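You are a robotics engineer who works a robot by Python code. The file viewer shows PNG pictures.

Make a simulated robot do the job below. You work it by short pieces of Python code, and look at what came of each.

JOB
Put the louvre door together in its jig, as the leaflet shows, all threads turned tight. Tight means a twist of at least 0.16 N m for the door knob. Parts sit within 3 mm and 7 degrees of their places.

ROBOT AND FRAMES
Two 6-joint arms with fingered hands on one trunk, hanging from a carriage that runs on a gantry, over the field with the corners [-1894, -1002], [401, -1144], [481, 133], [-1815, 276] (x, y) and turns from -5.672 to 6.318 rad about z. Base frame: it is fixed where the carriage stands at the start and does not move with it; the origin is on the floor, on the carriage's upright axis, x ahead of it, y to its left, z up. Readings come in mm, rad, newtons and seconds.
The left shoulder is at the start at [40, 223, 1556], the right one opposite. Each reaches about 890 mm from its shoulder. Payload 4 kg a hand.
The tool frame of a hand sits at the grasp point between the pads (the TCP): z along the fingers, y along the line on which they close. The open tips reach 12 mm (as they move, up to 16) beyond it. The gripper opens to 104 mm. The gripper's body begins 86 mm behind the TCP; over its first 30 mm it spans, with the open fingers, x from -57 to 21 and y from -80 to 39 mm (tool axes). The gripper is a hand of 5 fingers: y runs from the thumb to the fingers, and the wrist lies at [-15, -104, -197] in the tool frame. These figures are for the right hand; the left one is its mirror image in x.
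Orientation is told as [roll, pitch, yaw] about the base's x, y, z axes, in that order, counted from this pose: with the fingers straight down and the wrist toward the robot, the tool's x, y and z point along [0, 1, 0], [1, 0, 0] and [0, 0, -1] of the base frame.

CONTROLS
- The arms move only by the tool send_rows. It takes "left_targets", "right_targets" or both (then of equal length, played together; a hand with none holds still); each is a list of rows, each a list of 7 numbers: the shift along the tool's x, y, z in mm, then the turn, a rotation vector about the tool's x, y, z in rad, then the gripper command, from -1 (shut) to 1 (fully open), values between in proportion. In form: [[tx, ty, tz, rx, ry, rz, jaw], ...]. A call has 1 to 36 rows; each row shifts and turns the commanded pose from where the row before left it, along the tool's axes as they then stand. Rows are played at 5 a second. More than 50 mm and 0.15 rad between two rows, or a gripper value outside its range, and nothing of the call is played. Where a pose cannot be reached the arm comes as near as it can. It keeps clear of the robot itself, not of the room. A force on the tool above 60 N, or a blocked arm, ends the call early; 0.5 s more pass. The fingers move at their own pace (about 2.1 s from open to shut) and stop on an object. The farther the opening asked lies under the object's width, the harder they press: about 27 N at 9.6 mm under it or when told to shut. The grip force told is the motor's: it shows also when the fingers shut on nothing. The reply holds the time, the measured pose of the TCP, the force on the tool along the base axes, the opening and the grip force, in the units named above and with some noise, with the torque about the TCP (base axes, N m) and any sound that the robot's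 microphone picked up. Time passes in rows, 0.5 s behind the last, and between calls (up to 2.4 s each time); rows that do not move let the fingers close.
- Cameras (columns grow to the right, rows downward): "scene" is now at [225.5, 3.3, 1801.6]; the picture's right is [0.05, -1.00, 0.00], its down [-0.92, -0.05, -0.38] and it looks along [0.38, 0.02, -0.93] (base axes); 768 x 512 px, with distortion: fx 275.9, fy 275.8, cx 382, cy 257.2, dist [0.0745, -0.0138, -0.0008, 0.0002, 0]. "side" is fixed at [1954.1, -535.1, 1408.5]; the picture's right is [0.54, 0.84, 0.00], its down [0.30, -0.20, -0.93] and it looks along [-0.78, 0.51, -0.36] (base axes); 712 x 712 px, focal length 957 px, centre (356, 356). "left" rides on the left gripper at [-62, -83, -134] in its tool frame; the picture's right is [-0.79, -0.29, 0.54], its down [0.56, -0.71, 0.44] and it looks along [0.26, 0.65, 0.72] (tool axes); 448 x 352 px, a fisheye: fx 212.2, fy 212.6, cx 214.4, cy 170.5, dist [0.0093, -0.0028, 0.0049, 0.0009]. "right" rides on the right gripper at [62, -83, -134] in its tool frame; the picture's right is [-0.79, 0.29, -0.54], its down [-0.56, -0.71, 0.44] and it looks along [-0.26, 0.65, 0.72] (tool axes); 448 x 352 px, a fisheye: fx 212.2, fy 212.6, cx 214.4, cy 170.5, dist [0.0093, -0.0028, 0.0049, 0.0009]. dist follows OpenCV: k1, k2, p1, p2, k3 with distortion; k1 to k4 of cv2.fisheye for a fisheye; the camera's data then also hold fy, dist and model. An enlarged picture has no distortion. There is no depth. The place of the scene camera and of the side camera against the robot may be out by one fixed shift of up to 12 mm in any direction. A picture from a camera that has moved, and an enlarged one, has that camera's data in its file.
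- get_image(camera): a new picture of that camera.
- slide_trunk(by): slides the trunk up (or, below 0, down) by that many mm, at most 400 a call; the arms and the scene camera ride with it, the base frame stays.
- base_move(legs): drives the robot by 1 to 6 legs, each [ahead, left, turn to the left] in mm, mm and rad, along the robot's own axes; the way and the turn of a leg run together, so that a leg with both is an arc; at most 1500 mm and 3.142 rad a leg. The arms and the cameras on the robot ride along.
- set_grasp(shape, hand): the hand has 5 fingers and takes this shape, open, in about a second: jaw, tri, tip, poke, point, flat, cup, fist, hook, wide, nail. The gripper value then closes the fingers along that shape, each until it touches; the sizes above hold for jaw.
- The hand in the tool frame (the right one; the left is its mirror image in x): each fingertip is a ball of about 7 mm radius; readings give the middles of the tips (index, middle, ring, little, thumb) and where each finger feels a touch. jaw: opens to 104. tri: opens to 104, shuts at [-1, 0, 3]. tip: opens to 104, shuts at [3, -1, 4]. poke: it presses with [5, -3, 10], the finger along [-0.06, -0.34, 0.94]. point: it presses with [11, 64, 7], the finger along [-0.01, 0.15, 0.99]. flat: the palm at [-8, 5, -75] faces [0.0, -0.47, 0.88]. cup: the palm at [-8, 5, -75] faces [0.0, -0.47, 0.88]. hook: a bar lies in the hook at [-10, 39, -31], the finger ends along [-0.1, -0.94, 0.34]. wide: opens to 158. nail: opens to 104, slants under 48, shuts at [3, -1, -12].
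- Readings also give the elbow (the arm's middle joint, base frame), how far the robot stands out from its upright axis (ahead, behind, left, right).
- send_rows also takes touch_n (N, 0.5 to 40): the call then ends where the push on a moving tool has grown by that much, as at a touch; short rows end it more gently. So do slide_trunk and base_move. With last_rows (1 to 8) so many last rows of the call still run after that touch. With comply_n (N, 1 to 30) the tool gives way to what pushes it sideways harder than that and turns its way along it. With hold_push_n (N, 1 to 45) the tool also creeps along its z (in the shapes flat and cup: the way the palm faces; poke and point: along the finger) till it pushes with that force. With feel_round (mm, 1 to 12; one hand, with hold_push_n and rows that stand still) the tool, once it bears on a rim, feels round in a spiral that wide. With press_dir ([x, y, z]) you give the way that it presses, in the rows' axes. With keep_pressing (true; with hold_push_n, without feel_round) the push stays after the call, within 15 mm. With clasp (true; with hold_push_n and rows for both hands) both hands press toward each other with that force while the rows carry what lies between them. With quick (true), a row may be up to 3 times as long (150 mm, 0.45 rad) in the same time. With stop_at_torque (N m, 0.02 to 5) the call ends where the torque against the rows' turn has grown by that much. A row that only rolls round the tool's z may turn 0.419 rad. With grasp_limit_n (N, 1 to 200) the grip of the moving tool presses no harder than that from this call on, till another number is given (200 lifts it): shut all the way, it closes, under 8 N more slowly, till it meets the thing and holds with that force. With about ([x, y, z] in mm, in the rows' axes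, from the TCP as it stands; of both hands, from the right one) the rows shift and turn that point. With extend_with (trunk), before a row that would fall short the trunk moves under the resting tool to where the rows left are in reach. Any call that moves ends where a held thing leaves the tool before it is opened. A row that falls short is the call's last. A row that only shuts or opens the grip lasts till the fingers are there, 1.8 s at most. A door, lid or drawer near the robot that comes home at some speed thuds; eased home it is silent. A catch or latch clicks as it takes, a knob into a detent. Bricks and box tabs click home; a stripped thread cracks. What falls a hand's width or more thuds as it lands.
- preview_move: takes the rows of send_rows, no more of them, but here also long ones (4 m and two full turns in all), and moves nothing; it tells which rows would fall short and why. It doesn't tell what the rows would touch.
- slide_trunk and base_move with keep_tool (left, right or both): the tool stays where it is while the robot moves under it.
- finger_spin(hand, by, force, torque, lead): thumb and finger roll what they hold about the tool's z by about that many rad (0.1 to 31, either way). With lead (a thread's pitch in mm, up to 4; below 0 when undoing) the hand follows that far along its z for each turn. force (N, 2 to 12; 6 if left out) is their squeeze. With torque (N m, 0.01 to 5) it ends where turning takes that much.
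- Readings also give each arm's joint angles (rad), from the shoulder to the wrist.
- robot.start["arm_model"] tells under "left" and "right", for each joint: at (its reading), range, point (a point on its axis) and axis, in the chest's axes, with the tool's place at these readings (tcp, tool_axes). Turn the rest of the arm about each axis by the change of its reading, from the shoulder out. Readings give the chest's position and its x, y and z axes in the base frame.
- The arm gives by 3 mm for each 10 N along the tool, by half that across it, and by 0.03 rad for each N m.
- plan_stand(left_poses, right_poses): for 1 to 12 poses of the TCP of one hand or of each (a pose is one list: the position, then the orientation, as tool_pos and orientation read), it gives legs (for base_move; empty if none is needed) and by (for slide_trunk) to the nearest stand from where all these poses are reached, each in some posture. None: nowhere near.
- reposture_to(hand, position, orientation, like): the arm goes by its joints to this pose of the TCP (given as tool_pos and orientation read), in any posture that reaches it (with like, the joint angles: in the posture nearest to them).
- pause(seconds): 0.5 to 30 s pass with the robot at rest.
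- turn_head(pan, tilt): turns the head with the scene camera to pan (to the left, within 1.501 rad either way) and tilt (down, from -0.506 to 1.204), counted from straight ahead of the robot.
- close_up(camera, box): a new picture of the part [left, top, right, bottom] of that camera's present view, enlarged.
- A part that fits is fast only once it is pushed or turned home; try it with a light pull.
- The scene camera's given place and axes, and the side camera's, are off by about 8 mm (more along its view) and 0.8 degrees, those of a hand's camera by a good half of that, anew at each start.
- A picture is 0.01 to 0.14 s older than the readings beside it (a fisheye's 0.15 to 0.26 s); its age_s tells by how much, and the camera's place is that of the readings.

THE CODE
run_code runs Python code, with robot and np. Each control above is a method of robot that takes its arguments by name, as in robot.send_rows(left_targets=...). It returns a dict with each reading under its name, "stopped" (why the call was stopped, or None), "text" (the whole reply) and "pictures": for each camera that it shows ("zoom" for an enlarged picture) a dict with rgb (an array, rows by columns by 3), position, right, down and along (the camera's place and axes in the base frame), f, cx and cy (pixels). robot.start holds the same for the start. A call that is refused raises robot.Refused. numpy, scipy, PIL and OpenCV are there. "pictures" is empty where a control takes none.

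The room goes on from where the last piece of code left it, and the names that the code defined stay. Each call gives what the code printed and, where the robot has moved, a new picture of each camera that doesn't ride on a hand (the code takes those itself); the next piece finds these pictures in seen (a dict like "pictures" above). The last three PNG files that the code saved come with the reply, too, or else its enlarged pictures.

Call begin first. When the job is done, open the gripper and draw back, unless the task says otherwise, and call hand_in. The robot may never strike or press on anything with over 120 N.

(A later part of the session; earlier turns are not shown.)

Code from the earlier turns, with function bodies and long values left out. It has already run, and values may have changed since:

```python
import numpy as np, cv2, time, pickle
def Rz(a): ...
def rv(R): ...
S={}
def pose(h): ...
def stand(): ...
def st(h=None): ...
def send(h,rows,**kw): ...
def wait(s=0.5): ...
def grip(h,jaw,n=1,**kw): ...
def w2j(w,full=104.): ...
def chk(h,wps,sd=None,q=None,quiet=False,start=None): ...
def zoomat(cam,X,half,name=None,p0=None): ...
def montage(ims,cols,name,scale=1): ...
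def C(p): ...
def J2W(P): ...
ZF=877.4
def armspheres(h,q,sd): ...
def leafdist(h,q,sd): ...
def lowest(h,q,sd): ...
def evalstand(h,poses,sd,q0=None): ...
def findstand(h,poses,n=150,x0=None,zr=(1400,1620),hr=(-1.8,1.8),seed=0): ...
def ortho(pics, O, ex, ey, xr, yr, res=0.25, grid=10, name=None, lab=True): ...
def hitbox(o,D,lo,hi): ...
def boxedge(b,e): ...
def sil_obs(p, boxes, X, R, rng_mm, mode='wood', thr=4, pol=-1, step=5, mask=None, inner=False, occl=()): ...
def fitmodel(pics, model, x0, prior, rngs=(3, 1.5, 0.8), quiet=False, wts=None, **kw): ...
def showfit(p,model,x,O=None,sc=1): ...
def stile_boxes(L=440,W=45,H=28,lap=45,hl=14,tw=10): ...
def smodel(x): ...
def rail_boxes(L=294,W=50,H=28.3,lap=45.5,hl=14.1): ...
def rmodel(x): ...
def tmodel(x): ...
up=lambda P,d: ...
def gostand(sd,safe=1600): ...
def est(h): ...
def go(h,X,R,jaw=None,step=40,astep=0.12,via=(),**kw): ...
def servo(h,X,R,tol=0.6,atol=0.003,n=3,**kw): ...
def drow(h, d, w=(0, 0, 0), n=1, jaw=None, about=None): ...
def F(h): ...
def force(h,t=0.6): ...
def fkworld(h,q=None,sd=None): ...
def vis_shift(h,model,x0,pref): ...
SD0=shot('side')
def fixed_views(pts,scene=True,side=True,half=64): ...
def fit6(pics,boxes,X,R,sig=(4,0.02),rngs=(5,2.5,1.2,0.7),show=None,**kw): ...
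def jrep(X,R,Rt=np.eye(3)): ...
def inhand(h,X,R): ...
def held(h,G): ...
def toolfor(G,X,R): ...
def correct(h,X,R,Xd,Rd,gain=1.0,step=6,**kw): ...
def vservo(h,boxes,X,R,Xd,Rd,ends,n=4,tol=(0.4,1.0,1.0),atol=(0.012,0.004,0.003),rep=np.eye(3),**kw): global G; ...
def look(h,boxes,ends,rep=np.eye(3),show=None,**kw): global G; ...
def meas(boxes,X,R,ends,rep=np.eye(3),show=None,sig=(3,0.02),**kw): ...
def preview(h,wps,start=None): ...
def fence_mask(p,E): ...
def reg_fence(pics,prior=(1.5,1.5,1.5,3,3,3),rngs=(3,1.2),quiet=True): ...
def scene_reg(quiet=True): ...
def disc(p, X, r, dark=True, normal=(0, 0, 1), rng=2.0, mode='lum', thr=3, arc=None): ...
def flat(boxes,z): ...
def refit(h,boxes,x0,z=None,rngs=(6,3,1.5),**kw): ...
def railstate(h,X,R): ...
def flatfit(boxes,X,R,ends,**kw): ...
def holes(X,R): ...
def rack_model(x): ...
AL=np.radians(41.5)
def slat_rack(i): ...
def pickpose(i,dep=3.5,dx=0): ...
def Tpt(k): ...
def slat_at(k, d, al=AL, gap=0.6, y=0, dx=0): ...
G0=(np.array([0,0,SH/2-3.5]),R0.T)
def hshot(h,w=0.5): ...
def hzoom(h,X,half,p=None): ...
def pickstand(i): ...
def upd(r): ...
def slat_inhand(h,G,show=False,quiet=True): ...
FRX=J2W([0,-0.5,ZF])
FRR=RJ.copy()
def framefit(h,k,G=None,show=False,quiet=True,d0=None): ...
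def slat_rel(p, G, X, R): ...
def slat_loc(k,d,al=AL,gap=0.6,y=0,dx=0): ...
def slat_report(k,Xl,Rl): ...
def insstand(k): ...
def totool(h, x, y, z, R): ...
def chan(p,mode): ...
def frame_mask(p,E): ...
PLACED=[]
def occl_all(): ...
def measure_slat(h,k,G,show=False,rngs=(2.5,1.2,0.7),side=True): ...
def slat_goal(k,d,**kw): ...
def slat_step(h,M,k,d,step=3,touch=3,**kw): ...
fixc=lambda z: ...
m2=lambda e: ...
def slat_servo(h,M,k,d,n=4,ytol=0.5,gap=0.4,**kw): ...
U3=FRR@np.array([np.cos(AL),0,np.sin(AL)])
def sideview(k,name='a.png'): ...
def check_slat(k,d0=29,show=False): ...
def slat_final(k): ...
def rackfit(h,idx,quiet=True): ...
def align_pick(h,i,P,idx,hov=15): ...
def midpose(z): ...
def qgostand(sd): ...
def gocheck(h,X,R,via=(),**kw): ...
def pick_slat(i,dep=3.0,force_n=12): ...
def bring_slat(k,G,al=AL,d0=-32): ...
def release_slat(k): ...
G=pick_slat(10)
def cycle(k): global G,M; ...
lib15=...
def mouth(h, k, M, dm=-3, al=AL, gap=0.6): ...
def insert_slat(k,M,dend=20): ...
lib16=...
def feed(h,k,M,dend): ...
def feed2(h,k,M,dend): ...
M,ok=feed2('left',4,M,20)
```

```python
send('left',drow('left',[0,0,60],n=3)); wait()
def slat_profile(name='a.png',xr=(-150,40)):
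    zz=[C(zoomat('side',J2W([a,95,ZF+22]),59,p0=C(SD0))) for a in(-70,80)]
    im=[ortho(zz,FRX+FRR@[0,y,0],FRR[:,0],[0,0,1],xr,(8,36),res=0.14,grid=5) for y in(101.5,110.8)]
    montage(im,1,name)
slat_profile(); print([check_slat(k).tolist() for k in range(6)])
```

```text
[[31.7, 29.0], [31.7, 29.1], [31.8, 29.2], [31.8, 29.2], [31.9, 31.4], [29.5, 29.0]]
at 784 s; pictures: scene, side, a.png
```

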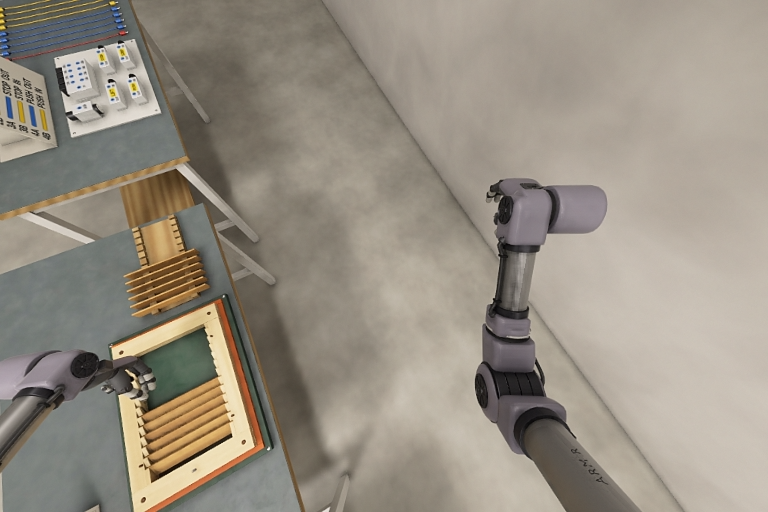

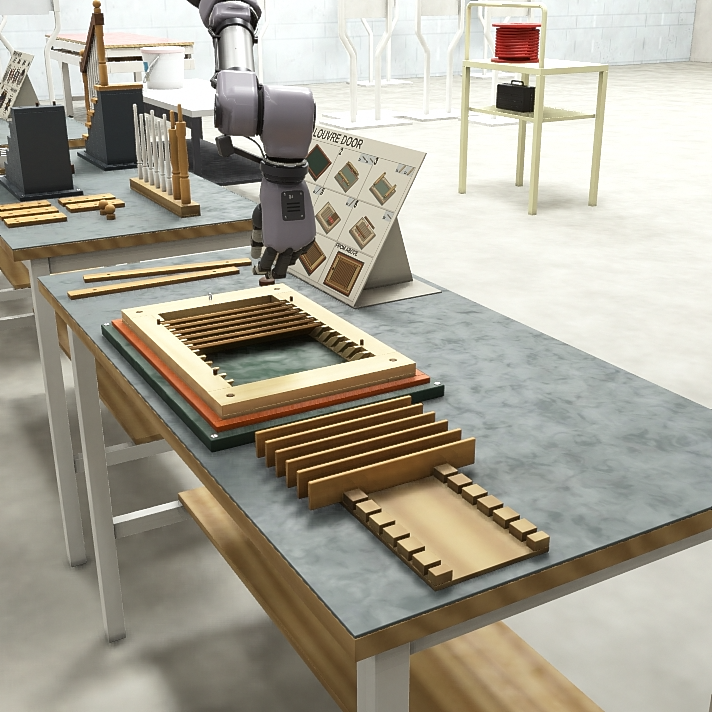

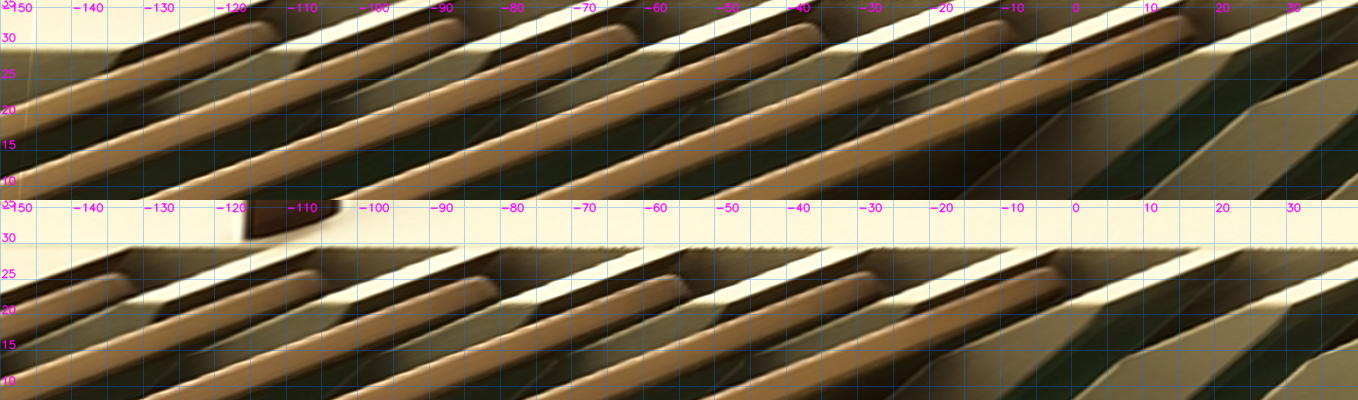

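```python
def cycle(k):
    global G,M
    print('== slat',k)
    G=pick_slat(11-k); M=bring_slat(k,G); M,ok=insert_slat(k,M)
    if not ok: raise RuntimeError('insertion held up')
    dd=release_slat(k)
    if not (np.nanmin(dd)>28.3): raise RuntimeError('not home')
import io,contextlib
def quiet_run(fn,*a,keep=('==','slat ','held','ERR','>','grip')):
    buf=io.StringIO(); err=None
    try:
        with contextlib.redirect_stdout(buf): fn(*a)
    except Exception as ex: err=ex
    L=buf.getvalue().split('\n')
    print('\n'.join(L[-12:] if err else [l for l in L if any(s in l for s in keep)]+[l for l in L if 'depth A' in l][-1:]))
    if err: print('ERR',repr(err))
    return err is None
for k in (6,7,8):
    if not quiet_run(cycle,k): sideview(k); break
```

```text
== slat 6

ERR RuntimeError('path [(0, 0.34, 1.37), (12, 0.0, 2.32)]')
at 784 s; pictures: a.png
```

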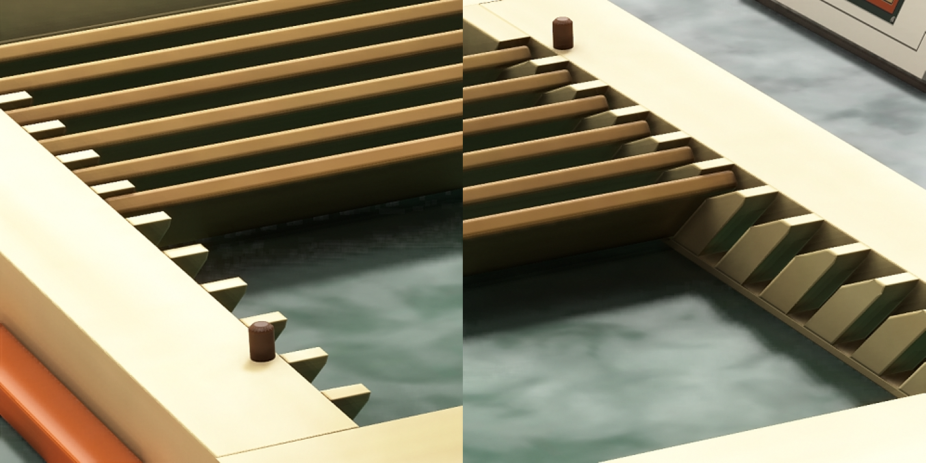

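```python
send('left',drow('left',[0,0,-60],n=3))
for k in (6,7,8):
    if not quiet_run(cycle,k): sideview(k); break
```

```text
== slat 6
  grip 0.4 12.2 [[-6.2, 3.1, 3.6], [9.2, 2.8, 3.3], None, None, [0.6, -2.4, 3.3]]
  slat 6 depth [32.  31.5]
  [n 192 245, cam [-0.   0.3 -0.5], slip [-0.2  0.2  0.4] [ 1. -3. -7.], F [ 0.2 -0.1  0.1]]  depth A,B 22.3 20.4  gap A,B 0.4 0.7  y -0.06  angle 41.2
== slat 7
  grip 2.2 12.3 [[-6.0, 3.2, 2.6], [9.9, 3.5, 2.3], None, None, [0.6, -2.6, 3.0]]
  slat 7 depth [31.7 28.6]
  [n 170 251, cam [-1.4  0.2 -0.4], slip [ 0.5  0.  -0.5] [ 2. 14.  5.], F [ 1.  -0.3 -0.8]]  depth A,B 20.2 19.9  gap A,B 0.4 0.8  y -0.45  angle 41.7
== slat 8
  off [ 1.8  0.4 -1. ] d [-1.9  0.2 -1. ] n 270
  off [-0.3  0.3  0.1] d [-1.3  0.7 -0.6] n 264
  grip 1.5 12.0 [[-6.1, 3.8, 4.4], [10.2, 2.5, 3.0], None, None, [-0.2, -3.7, 2.7]]
  in hand [ 0.2 -0.2 15. ] [ 0.023  0.085 -0.002] 148

ERR RuntimeError('path [(11, 0.33, 1.35), (12, 0.0, 2.32)]')
at 907 s; pictures: scene, side, a.png
```

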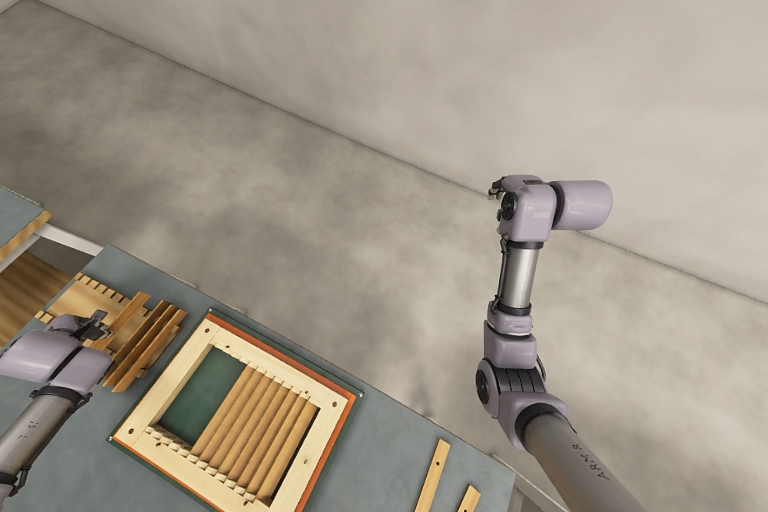

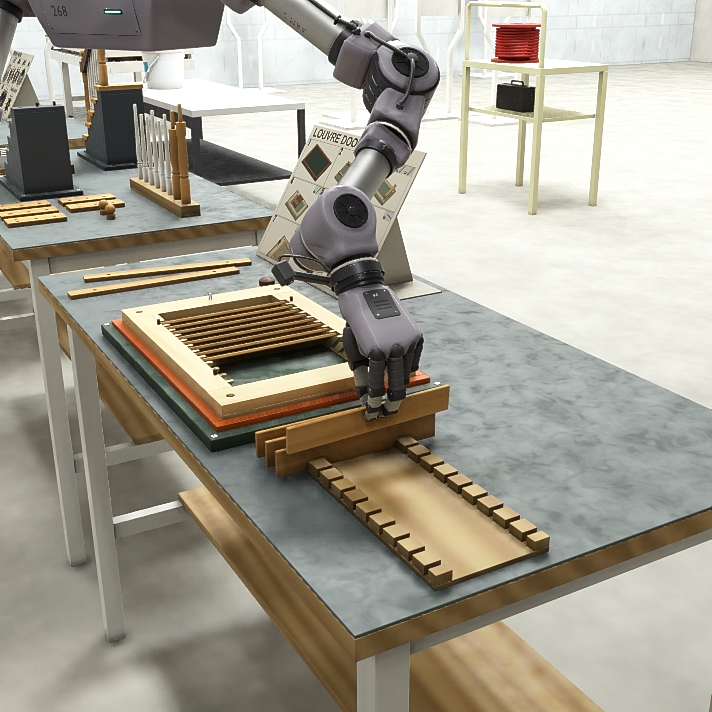

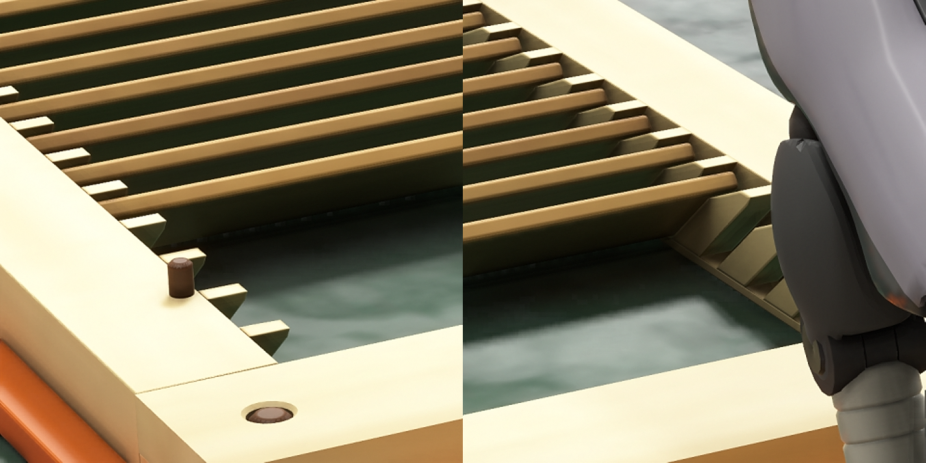

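```python
st('left'); print(stand())
X,R=pose('left'); s=stand()
fw=Rz(s[2])@[1,0,0]
via=[(X+[0,0,10],R),(X+fw*120+[-40,0,25],R)]
mp=midpose(S['chest position'][2]-415)
ok,_=chk('left',via+[mp]); print(ok)
def pickstand(i): return np.array([400-(3-i)*28,-120,-0.65,1470.])
print([round(float(evalstand('left',[pickpose(i),up(pickpose(i),100)],pickstand(i))[0]),2) for i in range(3)],evalstand('left',[pickpose(0),up(pickpose(0),100)],pickstand(0))[1])
```

```text
left pos [1113.6, 25.7, 942.7] ori [-0.001, -0.001, -0.062] F [-0.6, 0.3, -0.5] T [0.01, -0.02, 0.01] w 1.5 g 11.8 q [-0.49  0.97  0.    1.52  0.23 -0.85  1.52]
[ 364.5     44.8     -1.166 1454.   ]
  q [-0.54  1.03  0.    1.55  0.26 -0.85  1.57] err 0.0 marg 0.61 dq 0.06 elbow [ 831.  272. 1287.]
  q [-0.05  0.74  0.    1.43  0.15 -1.11  1.2 ] err 0.0 marg 0.79 dq 0.18 elbow [ 806.  171. 1199.]
  q [ 0.02  0.35  0.    1.92 -0.04 -1.42  0.68] err 0.0 marg 0.58 dq 0.09 elbow [ 710.  108. 1132.]
True
[0.57, 0.57, 0.57] [array([ 0.087,  0.48 ,  0.   ,  1.209,  0.131, -0.767,  0.608]), array([ 0.002,  0.636,  0.   ,  1.566,  0.241, -1.044,  0.694])]
at 907 s; pictures: none, as the robot has not moved
```

```python
gocheck('left',*mp,via=via,step=30)
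def rest(k):
    global M
    M=bring_slat(k,G); M,ok=insert_slat(k,M)
    if not ok: raise RuntimeError('insertion held up')
    dd=release_slat(k)
if not quiet_run(rest,8): sideview(8)
```

```text
slat 8 depth [31.5 28.4]
  [n 168 253, cam [ 0.2 -0.  -0.6], slip [ 0.1 -0.1  0. ] [5. 4. 1.], F [ 0.4 -0.4 -0.7]]  depth A,B 20.4 19.5  gap A,B 0.5 0.8  y 0.66  angle 41.3
at 946 s; pictures: scene, side, a.png
```

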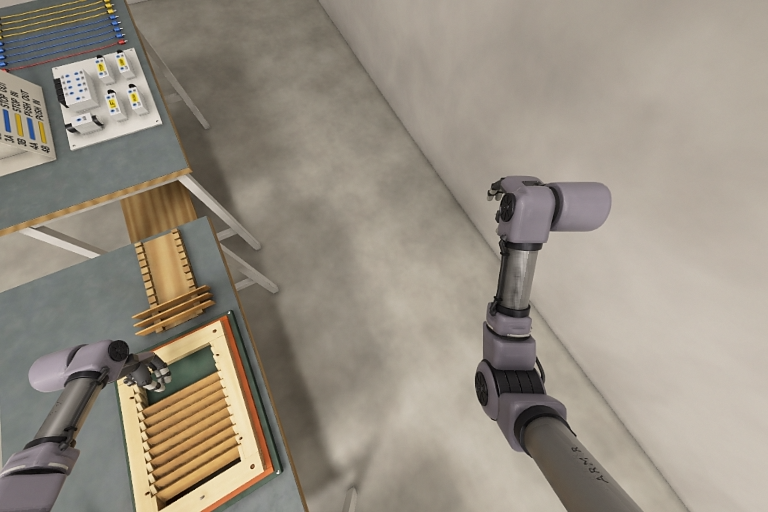

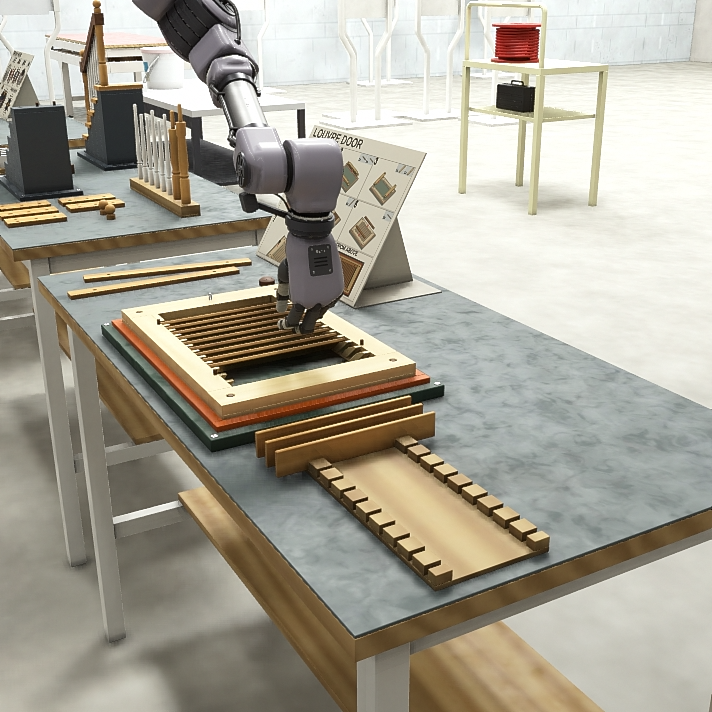

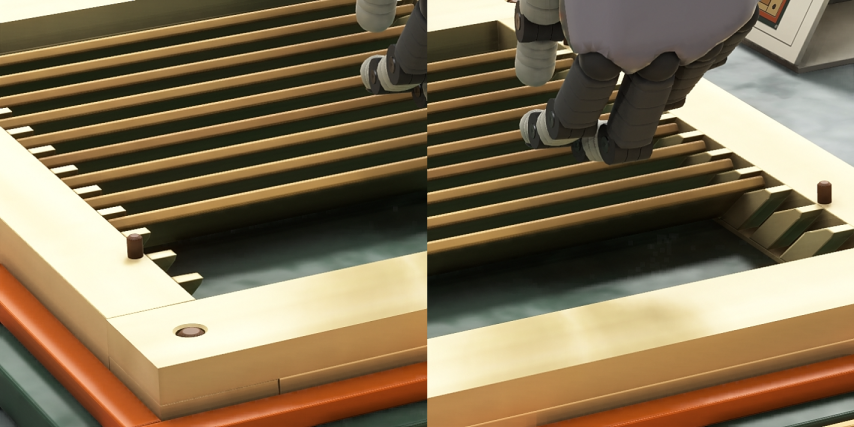

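```python
def cyc_pre(k,aldeg):
    global G,M
    al=np.radians(aldeg)
    G=pick_slat(11-k,dep=2.5); M=bring_slat(k,G,al=al)
    M=slat_servo('left',M,k,-28,gap=0.4,al=al,y=-0.1)
    M=slat_servo('left',M,k,-15,gap=0.3,al=al,y=-0.1)
def insstand(k): return np.array([min(185+22*k,420),-335,-0.55,1580.])
for k,a in((9,49),(10,56),(11,60)): print(round(float(evalstand('left',[toolfor(G0,*slat_goal(k,5,al=np.radians(a))),up(toolfor(G0,*slat_goal(k,-32,al=np.radians(a))),60)],insstand(k))[0]),2))
quiet_run(cyc_pre,9,49,keep=('grip','in hand','>'))
montage([zoomat('side',J2W([150,0,ZF+45]),59,p0=C(SD0)),hzoom('left',J2W([120,-100,ZF+28]),45)],2,'a.png',0.8)
```

```text
0.79
0.64
0.6
  grip 0.0 12.6 [[-6.4, 1.2, 4.9], [10.0, 0.7, 4.3], None, None, [0.5, -3.7, 2.9]]
  in hand [ 0.2 -0.7 13.8] [-0.027  0.024  0.007] 142
  [n 261 274, cam [-0.1  0.5  0.1], slip [-0.1  0.1  0.1] [-0. -5.  0.], F [ 0.1 -0.4 -0.6]]  depth A,B -15.6 -15.2  gap A,B 0.9 0.6  y -0.05  angle 49.4
at 979 s; pictures: scene, side, a.png
```

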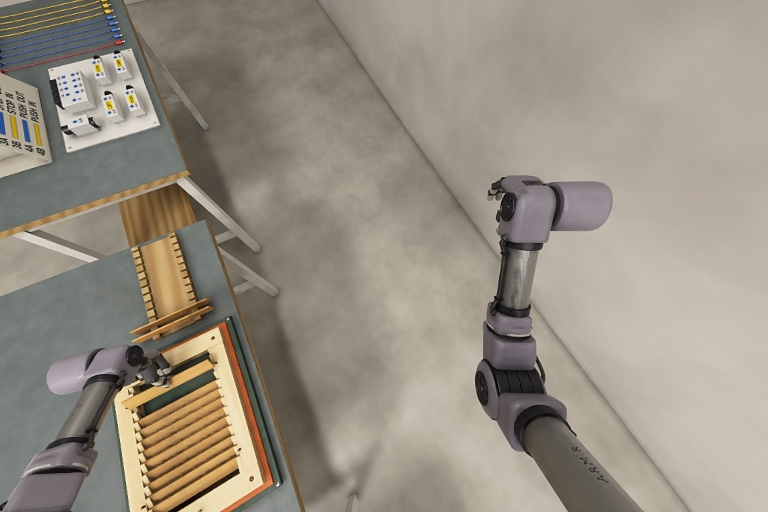

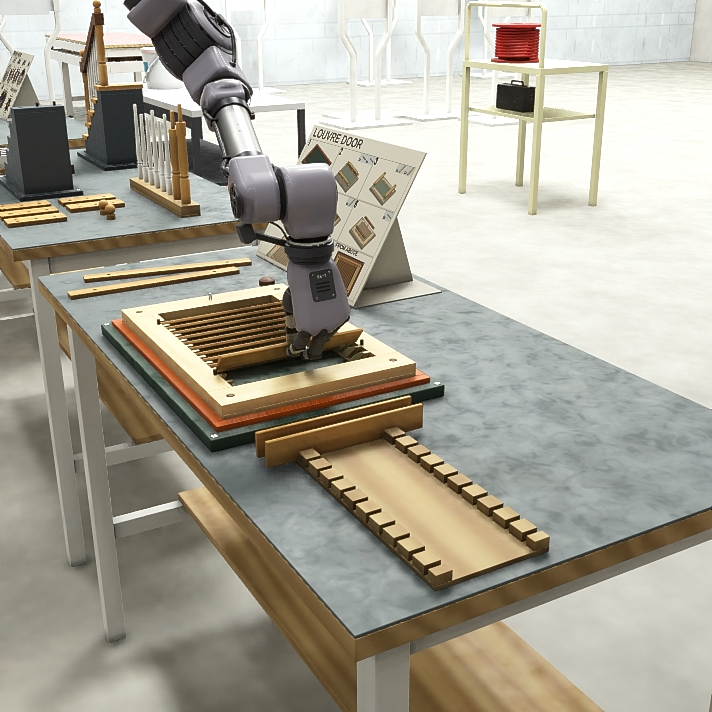

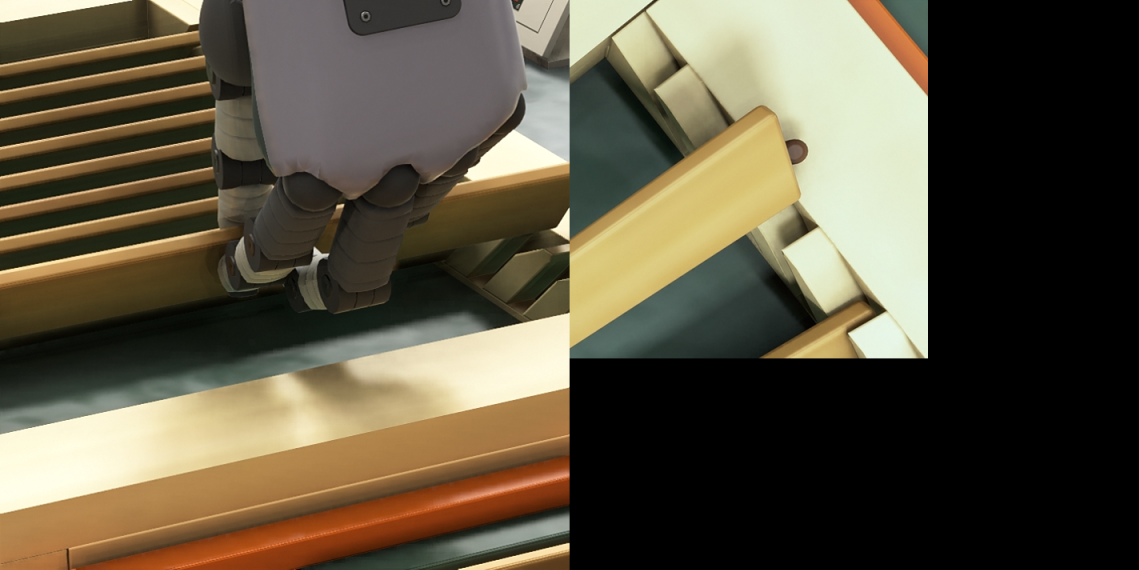

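```python
k=9; h='left'; A_=np.radians
r=send(h,drow(h,-U3*(-3-M['rep'][:,0].mean()),n=8),touch_n=2); M=measure_slat(h,k,M['G'])
M,ok=mouth(h,k,M,al=A_(49),gap=0.3)
if ok:
    slat_step(h,M,k,8,al=A_(47.5),gap=0.2,step=1.5,touch=2.5); M=measure_slat(h,k,M['G']); print(S.get('left_touch'))
    if M['rep'][:,0].min()>4.5:
        slat_step(h,M,k,19,al=A_(44),gap=0.2,step=1.5,touch=2.5); M=measure_slat(h,k,M['G']); print(S.get('left_touch'))
montage([zoomat('side',J2W([140,0,ZF+35]),59,p0=C(SD0)),hzoom('left',J2W([120,-100,ZF+28]),45)],2,'a.png',0.8)
```

```text
[n 264 294, cam [-0.5  0.3 -1.4], slip [ 0.5  0.  -0.8] [ 3. 32. -8.], F [ 0.4  1.  -0. ]]  depth A,B -2.1 -2.7  gap A,B 0.7 -1.2  y -0.48  angle 47.6
  [n 209 258, cam [-1.3  0.  -1.2], slip [-0.2 -0.   0.6] [ -2. -23.   1.], F [ 1.3 -0.3  0.4]]  depth A,B 6.7 7.5  gap A,B 0.1 0.3  y -0.21  angle 48.5
[[-5.5, 0.8, 4.9], [10.0, 0.8, 4.7], None, None, [0.2, -3.9, 3.1]]
  [n 163 247, cam [ 0.9  1.3 -1. ], slip [ 0.3 -0.2 -0.6] [-4. 59. -1.], F [-0.7 -0.1  0.4]]  depth A,B 20.4 21.2  gap A,B 0.2 0.8  y 0.12  angle 40.9
[[-6.0, 1.2, 3.8], [10.0, 1.1, 4.0], None, None, [1.9, -4.0, 3.5]]
at 987 s; pictures: scene, side, a.png
```

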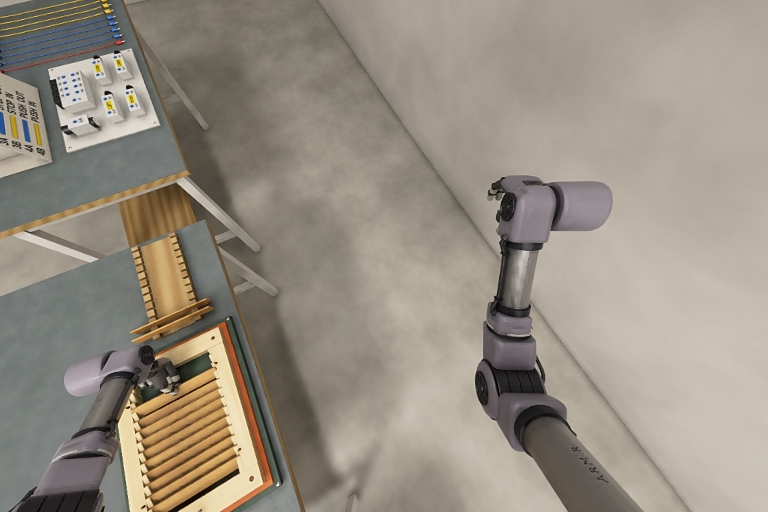

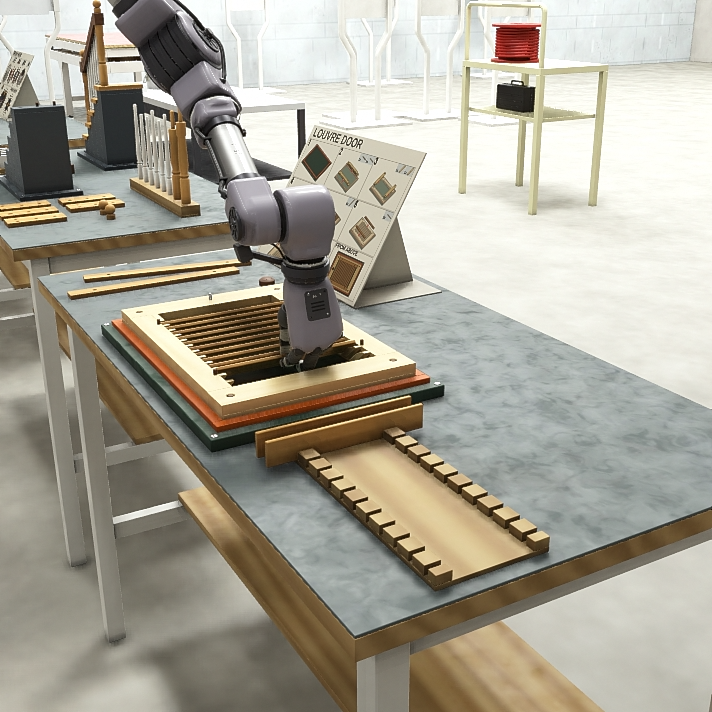

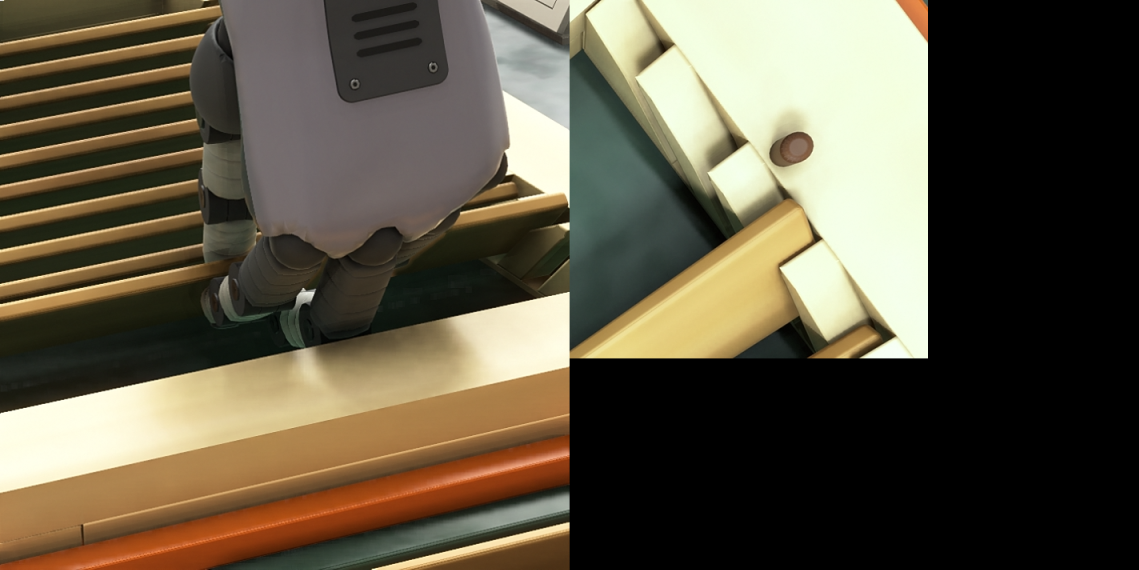

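```python
def release_steep(k,w=9.5,dirx=0.45):
    h='left'; grip(h,w2j(w),n=4); wait(0.7); print('  after opening',S['left_width'],F(h),S.get('left_touch'))
    r=send(h,drow(h,FRR@[dirx*22,0,22],n=8),touch_n=2.5)
    if r['stopped']: print('  touch on leaving',S['left_wrist_force'],S.get('left_touch')); return
    send(h,drow(h,FRR@[8,0,38],n=2)); wait(0.5)
    dd=check_slat(k,show=True); print('  slat',k,'depth',dd)
    if k not in PLACED: PLACED.append(k)
    return dd
release_steep(9)
```

```text
after opening 7.9 [-3.61 -0.52  3.88] [None, [9.3, 47.6, -43.4], None, None, None]
  slat 9 depth [32.4 29.3]
at 993 s; pictures: scene, side, a.png
```

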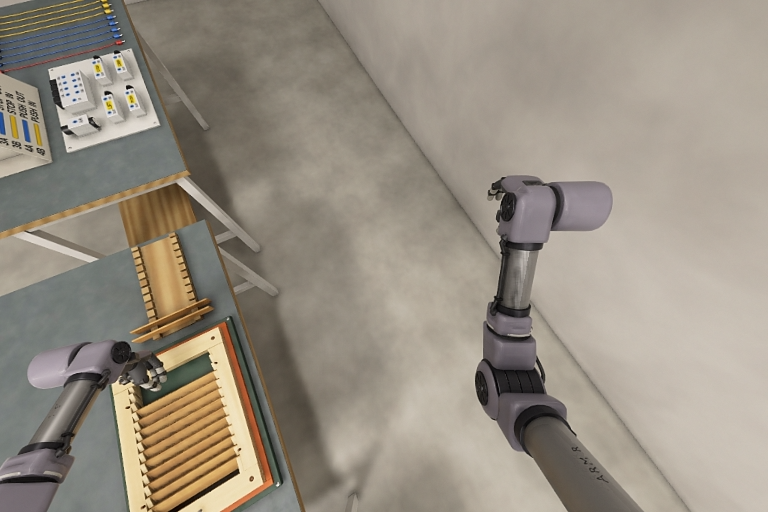

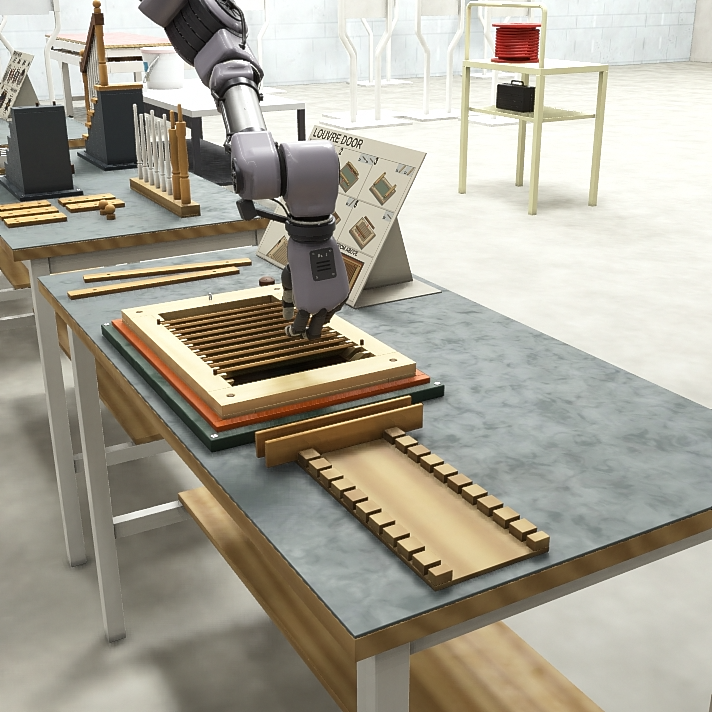

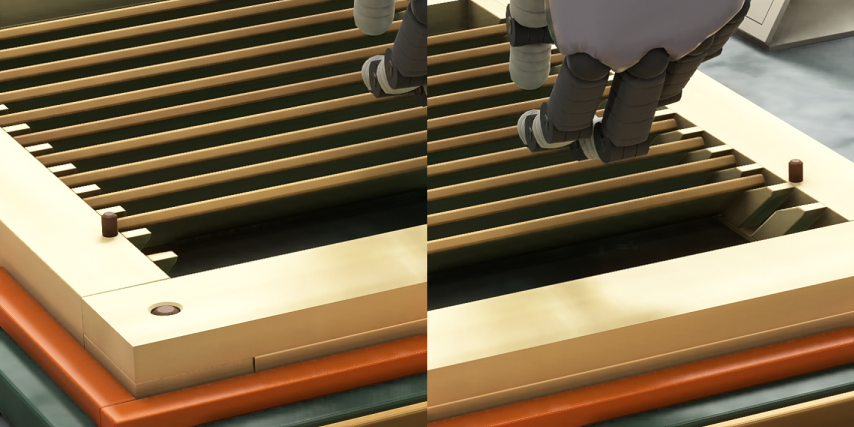

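```python
quiet_run(cyc_pre,10,57,keep=('grip','in hand','>'))
k=10
r=send(h,drow(h,-U3*(-4-M['rep'][:,0].mean()),n=8),touch_n=2); print(r['stopped']); M=measure_slat(h,k,M['G'])
M,ok=mouth(h,k,M,dm=-4,al=A_(57),gap=0.0); print(ok,S.get('left_touch'))
montage([zoomat('side',J2W([150,0,ZF+40]),59,p0=C(SD0)),hzoom('left',J2W([140,-100,ZF+28]),45)],2,'a.png',0.8)
```

```text
grip 0.3 12.0 [[-5.7, 3.0, 4.7], [10.6, 2.5, 3.9], None, None, [0.6, -2.6, 4.1]]
  in hand [ 0.   0.3 15.1] [-0.018  0.041  0.052] 145
  [n 282 298, cam [-0.7 -0.5 -0.2], slip [ 0.1 -0.1 -0.2] [1. 1. 1.], F [ 0.3 -0.3  0.1]]  depth A,B -15.1 -15.1  gap A,B 0.2 -0.5  y 0.08  angle 57.2
None
  [n 244 290, cam [ 0.7  1.1 -0.6], slip [ 0.1 -0.5 -0.2] [-12.  -7.   3.], F [-0.1  0.1 -0.3]]  depth A,B -4.8 -2.0  gap A,B 0.2 -0.7  y 0.79  angle 57.6
  [n 252 257, cam [-0.7 -0.7 -0.4], slip [ 0.  -0.1 -0.1] [-0.  4.  1.], F [-0.2  0.3 -0.2]]  depth A,B -3.4 -4.4  gap A,B -1.0 0.1  y 0.62  angle 56.5
True [[-6.5, 2.8, 2.8], [9.7, 2.0, 3.9], None, None, [0.3, -2.5, 2.6]]
at 1034 s; pictures: scene, side, a.png
```

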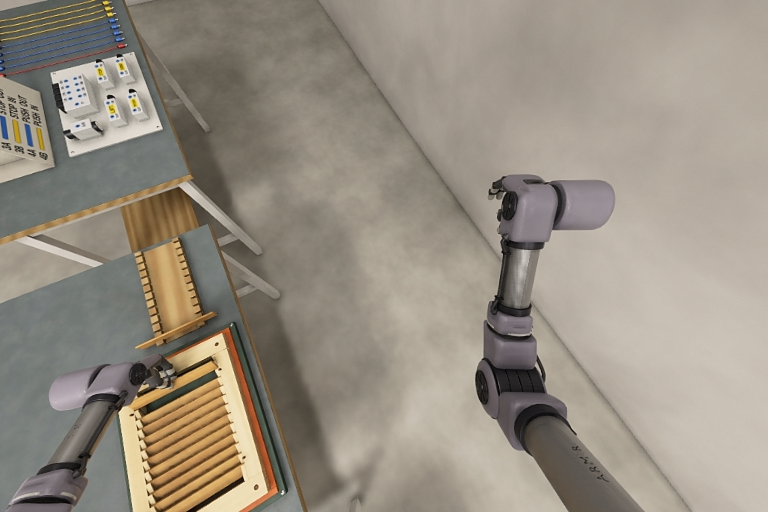

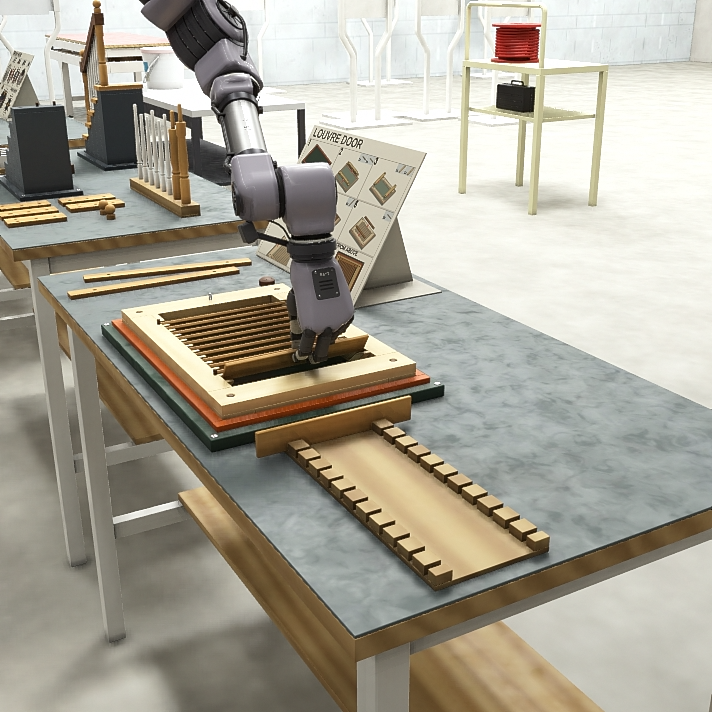

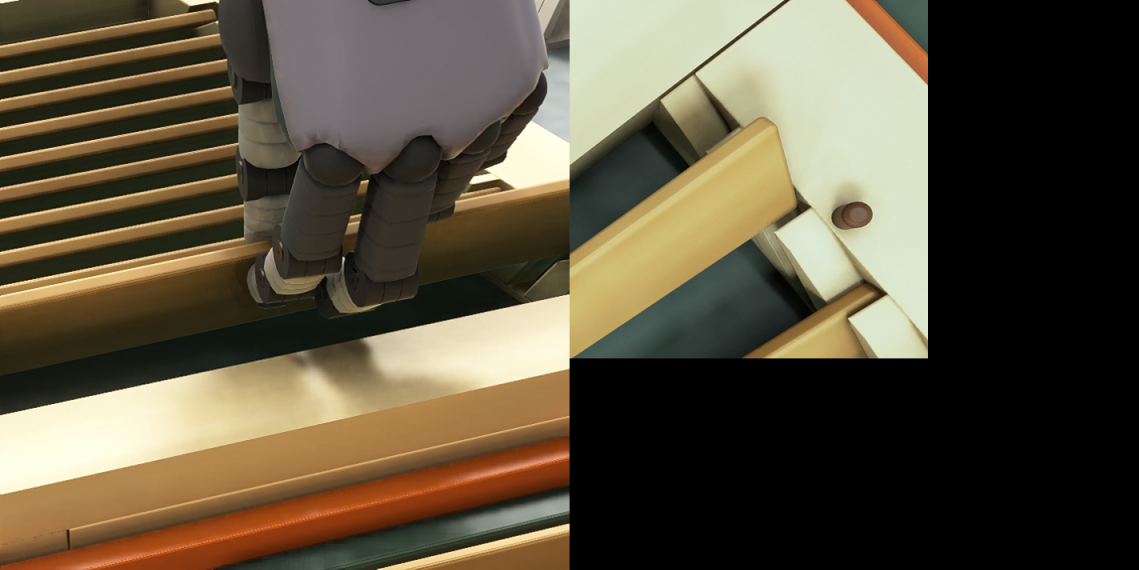

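```python
slat_step(h,M,k,4.5,al=A_(56.5),gap=0.0,y=0.2,step=1.2,touch=2); M=measure_slat(h,k,M['G']); print(S.get('left_touch'))
if M['rep'][:,0].min()>1.0:
    grip(h,w2j(8),n=4); wait(1.0); print('  after opening',S['left_width'],F(h),S.get('left_touch'))
montage([zoomat('side',J2W([150,0,ZF+40]),59,p0=C(SD0)),hzoom('left',J2W([140,-100,ZF+28]),45)],2,'a.png',0.8)
```

```text
[n 245 299, cam [ 0.5 -0.2 -0.2], slip [0.2 0.1 0. ] [ 3. 20.  4.], F [0.5 0.5 0.1]]  depth A,B 3.5 3.8  gap A,B -0.2 0.3  y -0.39  angle 55.6
[[-5.3, 2.5, 2.5], [9.8, 2.9, 4.6], None, None, [-0.3, -3.7, 2.8]]
  after opening 6.5 [ 0.17 -0.21 -0.33] None
at 1039 s; pictures: scene, side, a.png
```

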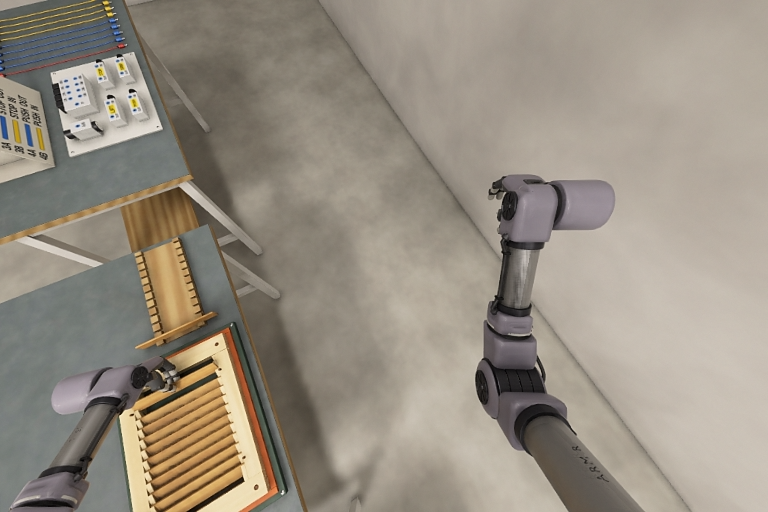

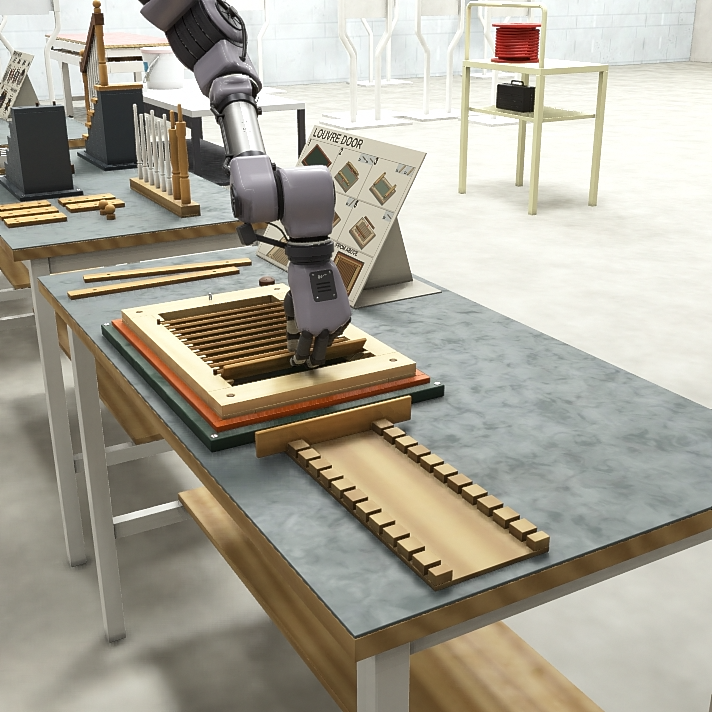

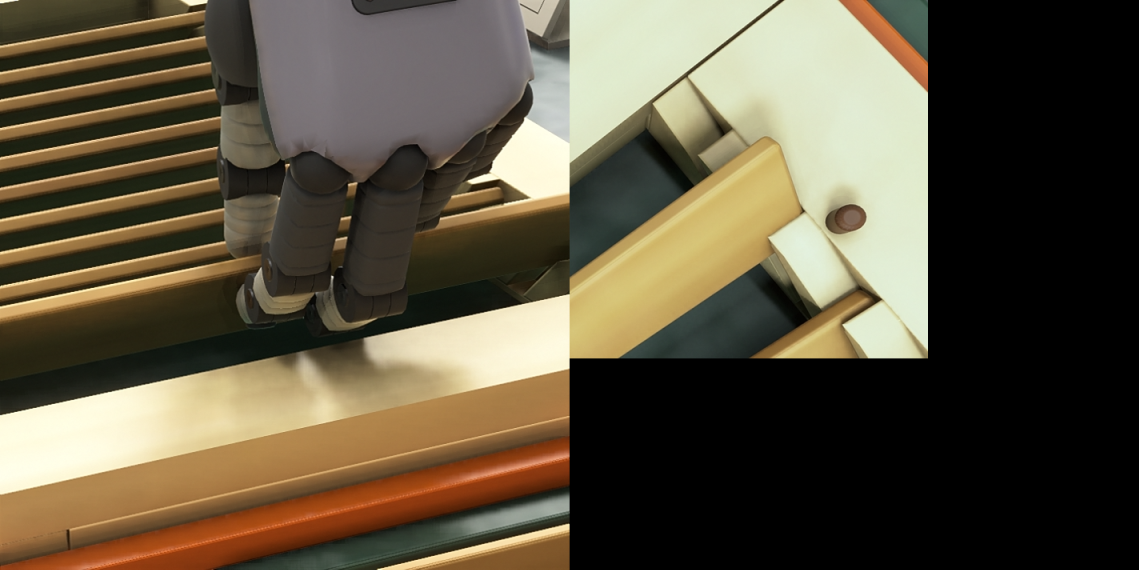

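```python
ua=FRR@np.array([np.cos(A_(56)),0,np.sin(A_(56))])
r=send(h,drow(h,ua*3,n=3,jaw=w2j(12))+[[0,0,0,0,0,0,w2j(12)]]*2,touch_n=2.5); wait(0.7); print(r['stopped'],S['left_width'],F(h),S.get('left_touch'))
a1=hzoom('left',J2W([140,-100,ZF+28]),45)
r=send(h,drow(h,ua*8,n=6),touch_n=2.5); wait(0.7); print(r['stopped'],F(h),S.get('left_touch'))
montage([cv2.resize(zoomat('side',J2W([150,0,ZF+40]),59,p0=C(SD0))['rgb'],(448,448),interpolation=cv2.INTER_AREA),a1,hzoom('left',J2W([140,-100,ZF+28]),45)],3,'a.png')
```

```text
None 9.9 [ 0.49  0.21 -0.4 ] None
None [ 0.56 -0.17  0.11] None
at 1043 s; pictures: scene, side, a.png
```

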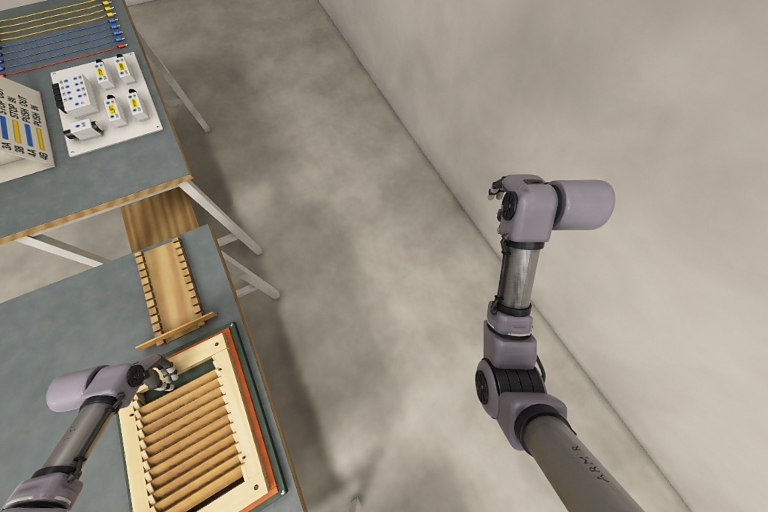

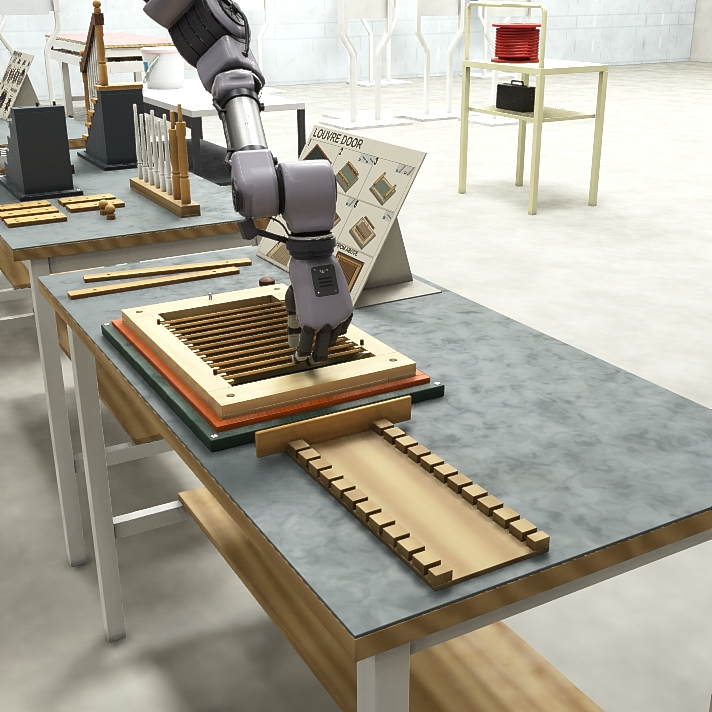

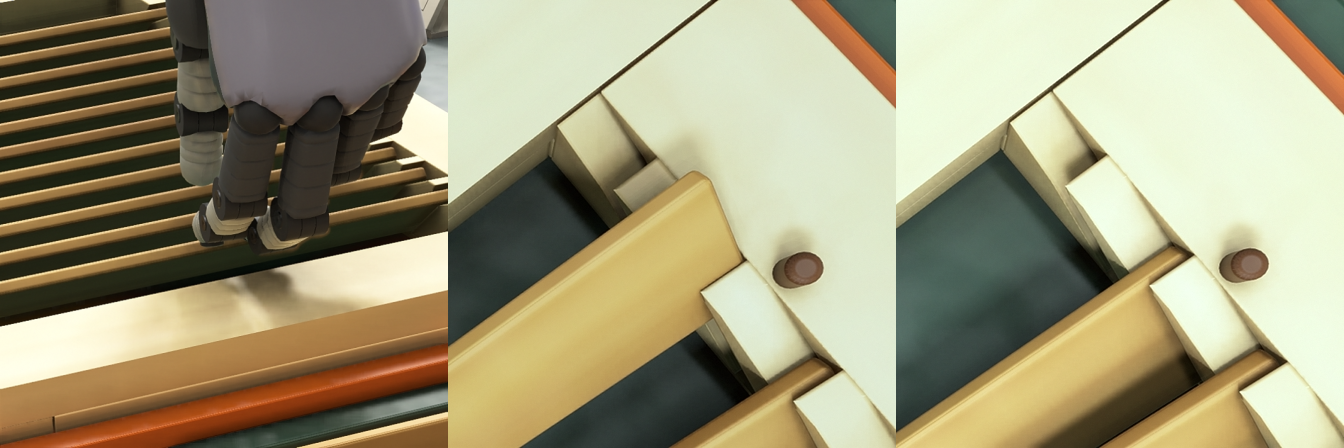

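```python
send(h,drow(h,FRR@[5,0,40],n=3)); wait(); print('slat 10',check_slat(10)); PLACED.append(10)
ok=quiet_run(cyc_pre,11,60,keep=('grip','in hand','>'))
k=11
if ok:
    r=send(h,drow(h,-U3*(-4-M['rep'][:,0].mean()),n=8),touch_n=2); print(r['stopped']); M=measure_slat(h,k,M['G'])
    M,ok=mouth(h,k,M,dm=-4,al=A_(60),gap=0.0); print(ok,S.get('left_touch'))
montage([zoomat('side',J2W([170,0,ZF+40]),59,p0=C(SD0)),hzoom('left',J2W([160,-100,ZF+28]),45)],2,'a.png',0.8)
```

```text
slat 10 [32.5 32. ]
  grip 0.0 12.1 [[-6.5, 2.3, 4.6], [9.5, 2.6, 4.3], None, None, [1.4, -3.1, 3.0]]
  in hand [-0.9 -0.3 13. ] [0.012 0.09  0.007] 149
  [n 237 273, cam [0.1 0.4 0.5], slip [ 0.  -0.   0.6] [ -1. -38.  -0.], F [-0.   0.  -0.4]]  depth A,B -15.9 -16.1  gap A,B 0.5 -0.8  y -0.09  angle 62.2
stopped in row 8 (left hand): the force on the tool changed by as much as was asked; the commanded pose now lies on the row's line, as far along as the tool got
  [n 231 292, cam [0.2 0.8 0.1], slip [-0.4 -0.2  0.1] [-36.  28.   5.], F [-0.6 -0.1  1.1]]  depth A,B -8.5 -0.7  gap A,B 2.4 -0.6  y -0.06  angle 60.6
  [n 228 285, cam [-0.9  0.1 -0.2], slip [ 0.3  0.3 -0.1] [ 38. -31.  -7.], F [-0.2 -0.1 -0.1]]  depth A,B -5.0 -5.9  gap A,B 0.2 -1.4  y 0.96  angle 62.4
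  [n 229 282, cam [ 0.4 -0.5 -0.8], slip [ 0. -0. -0.] [-6.  1.  1.], F [-0.2  0.3 -0.6]]  depth A,B -3.9 -3.1  gap A,B -0.1 0.7  y 0.23  angle 59.9
True [[-7.0, 1.7, 2.6], [9.9, 1.8, 3.7], None, None, [1.4, -3.2, 2.6]]
at 1085 s; pictures: scene, side, a.png
```

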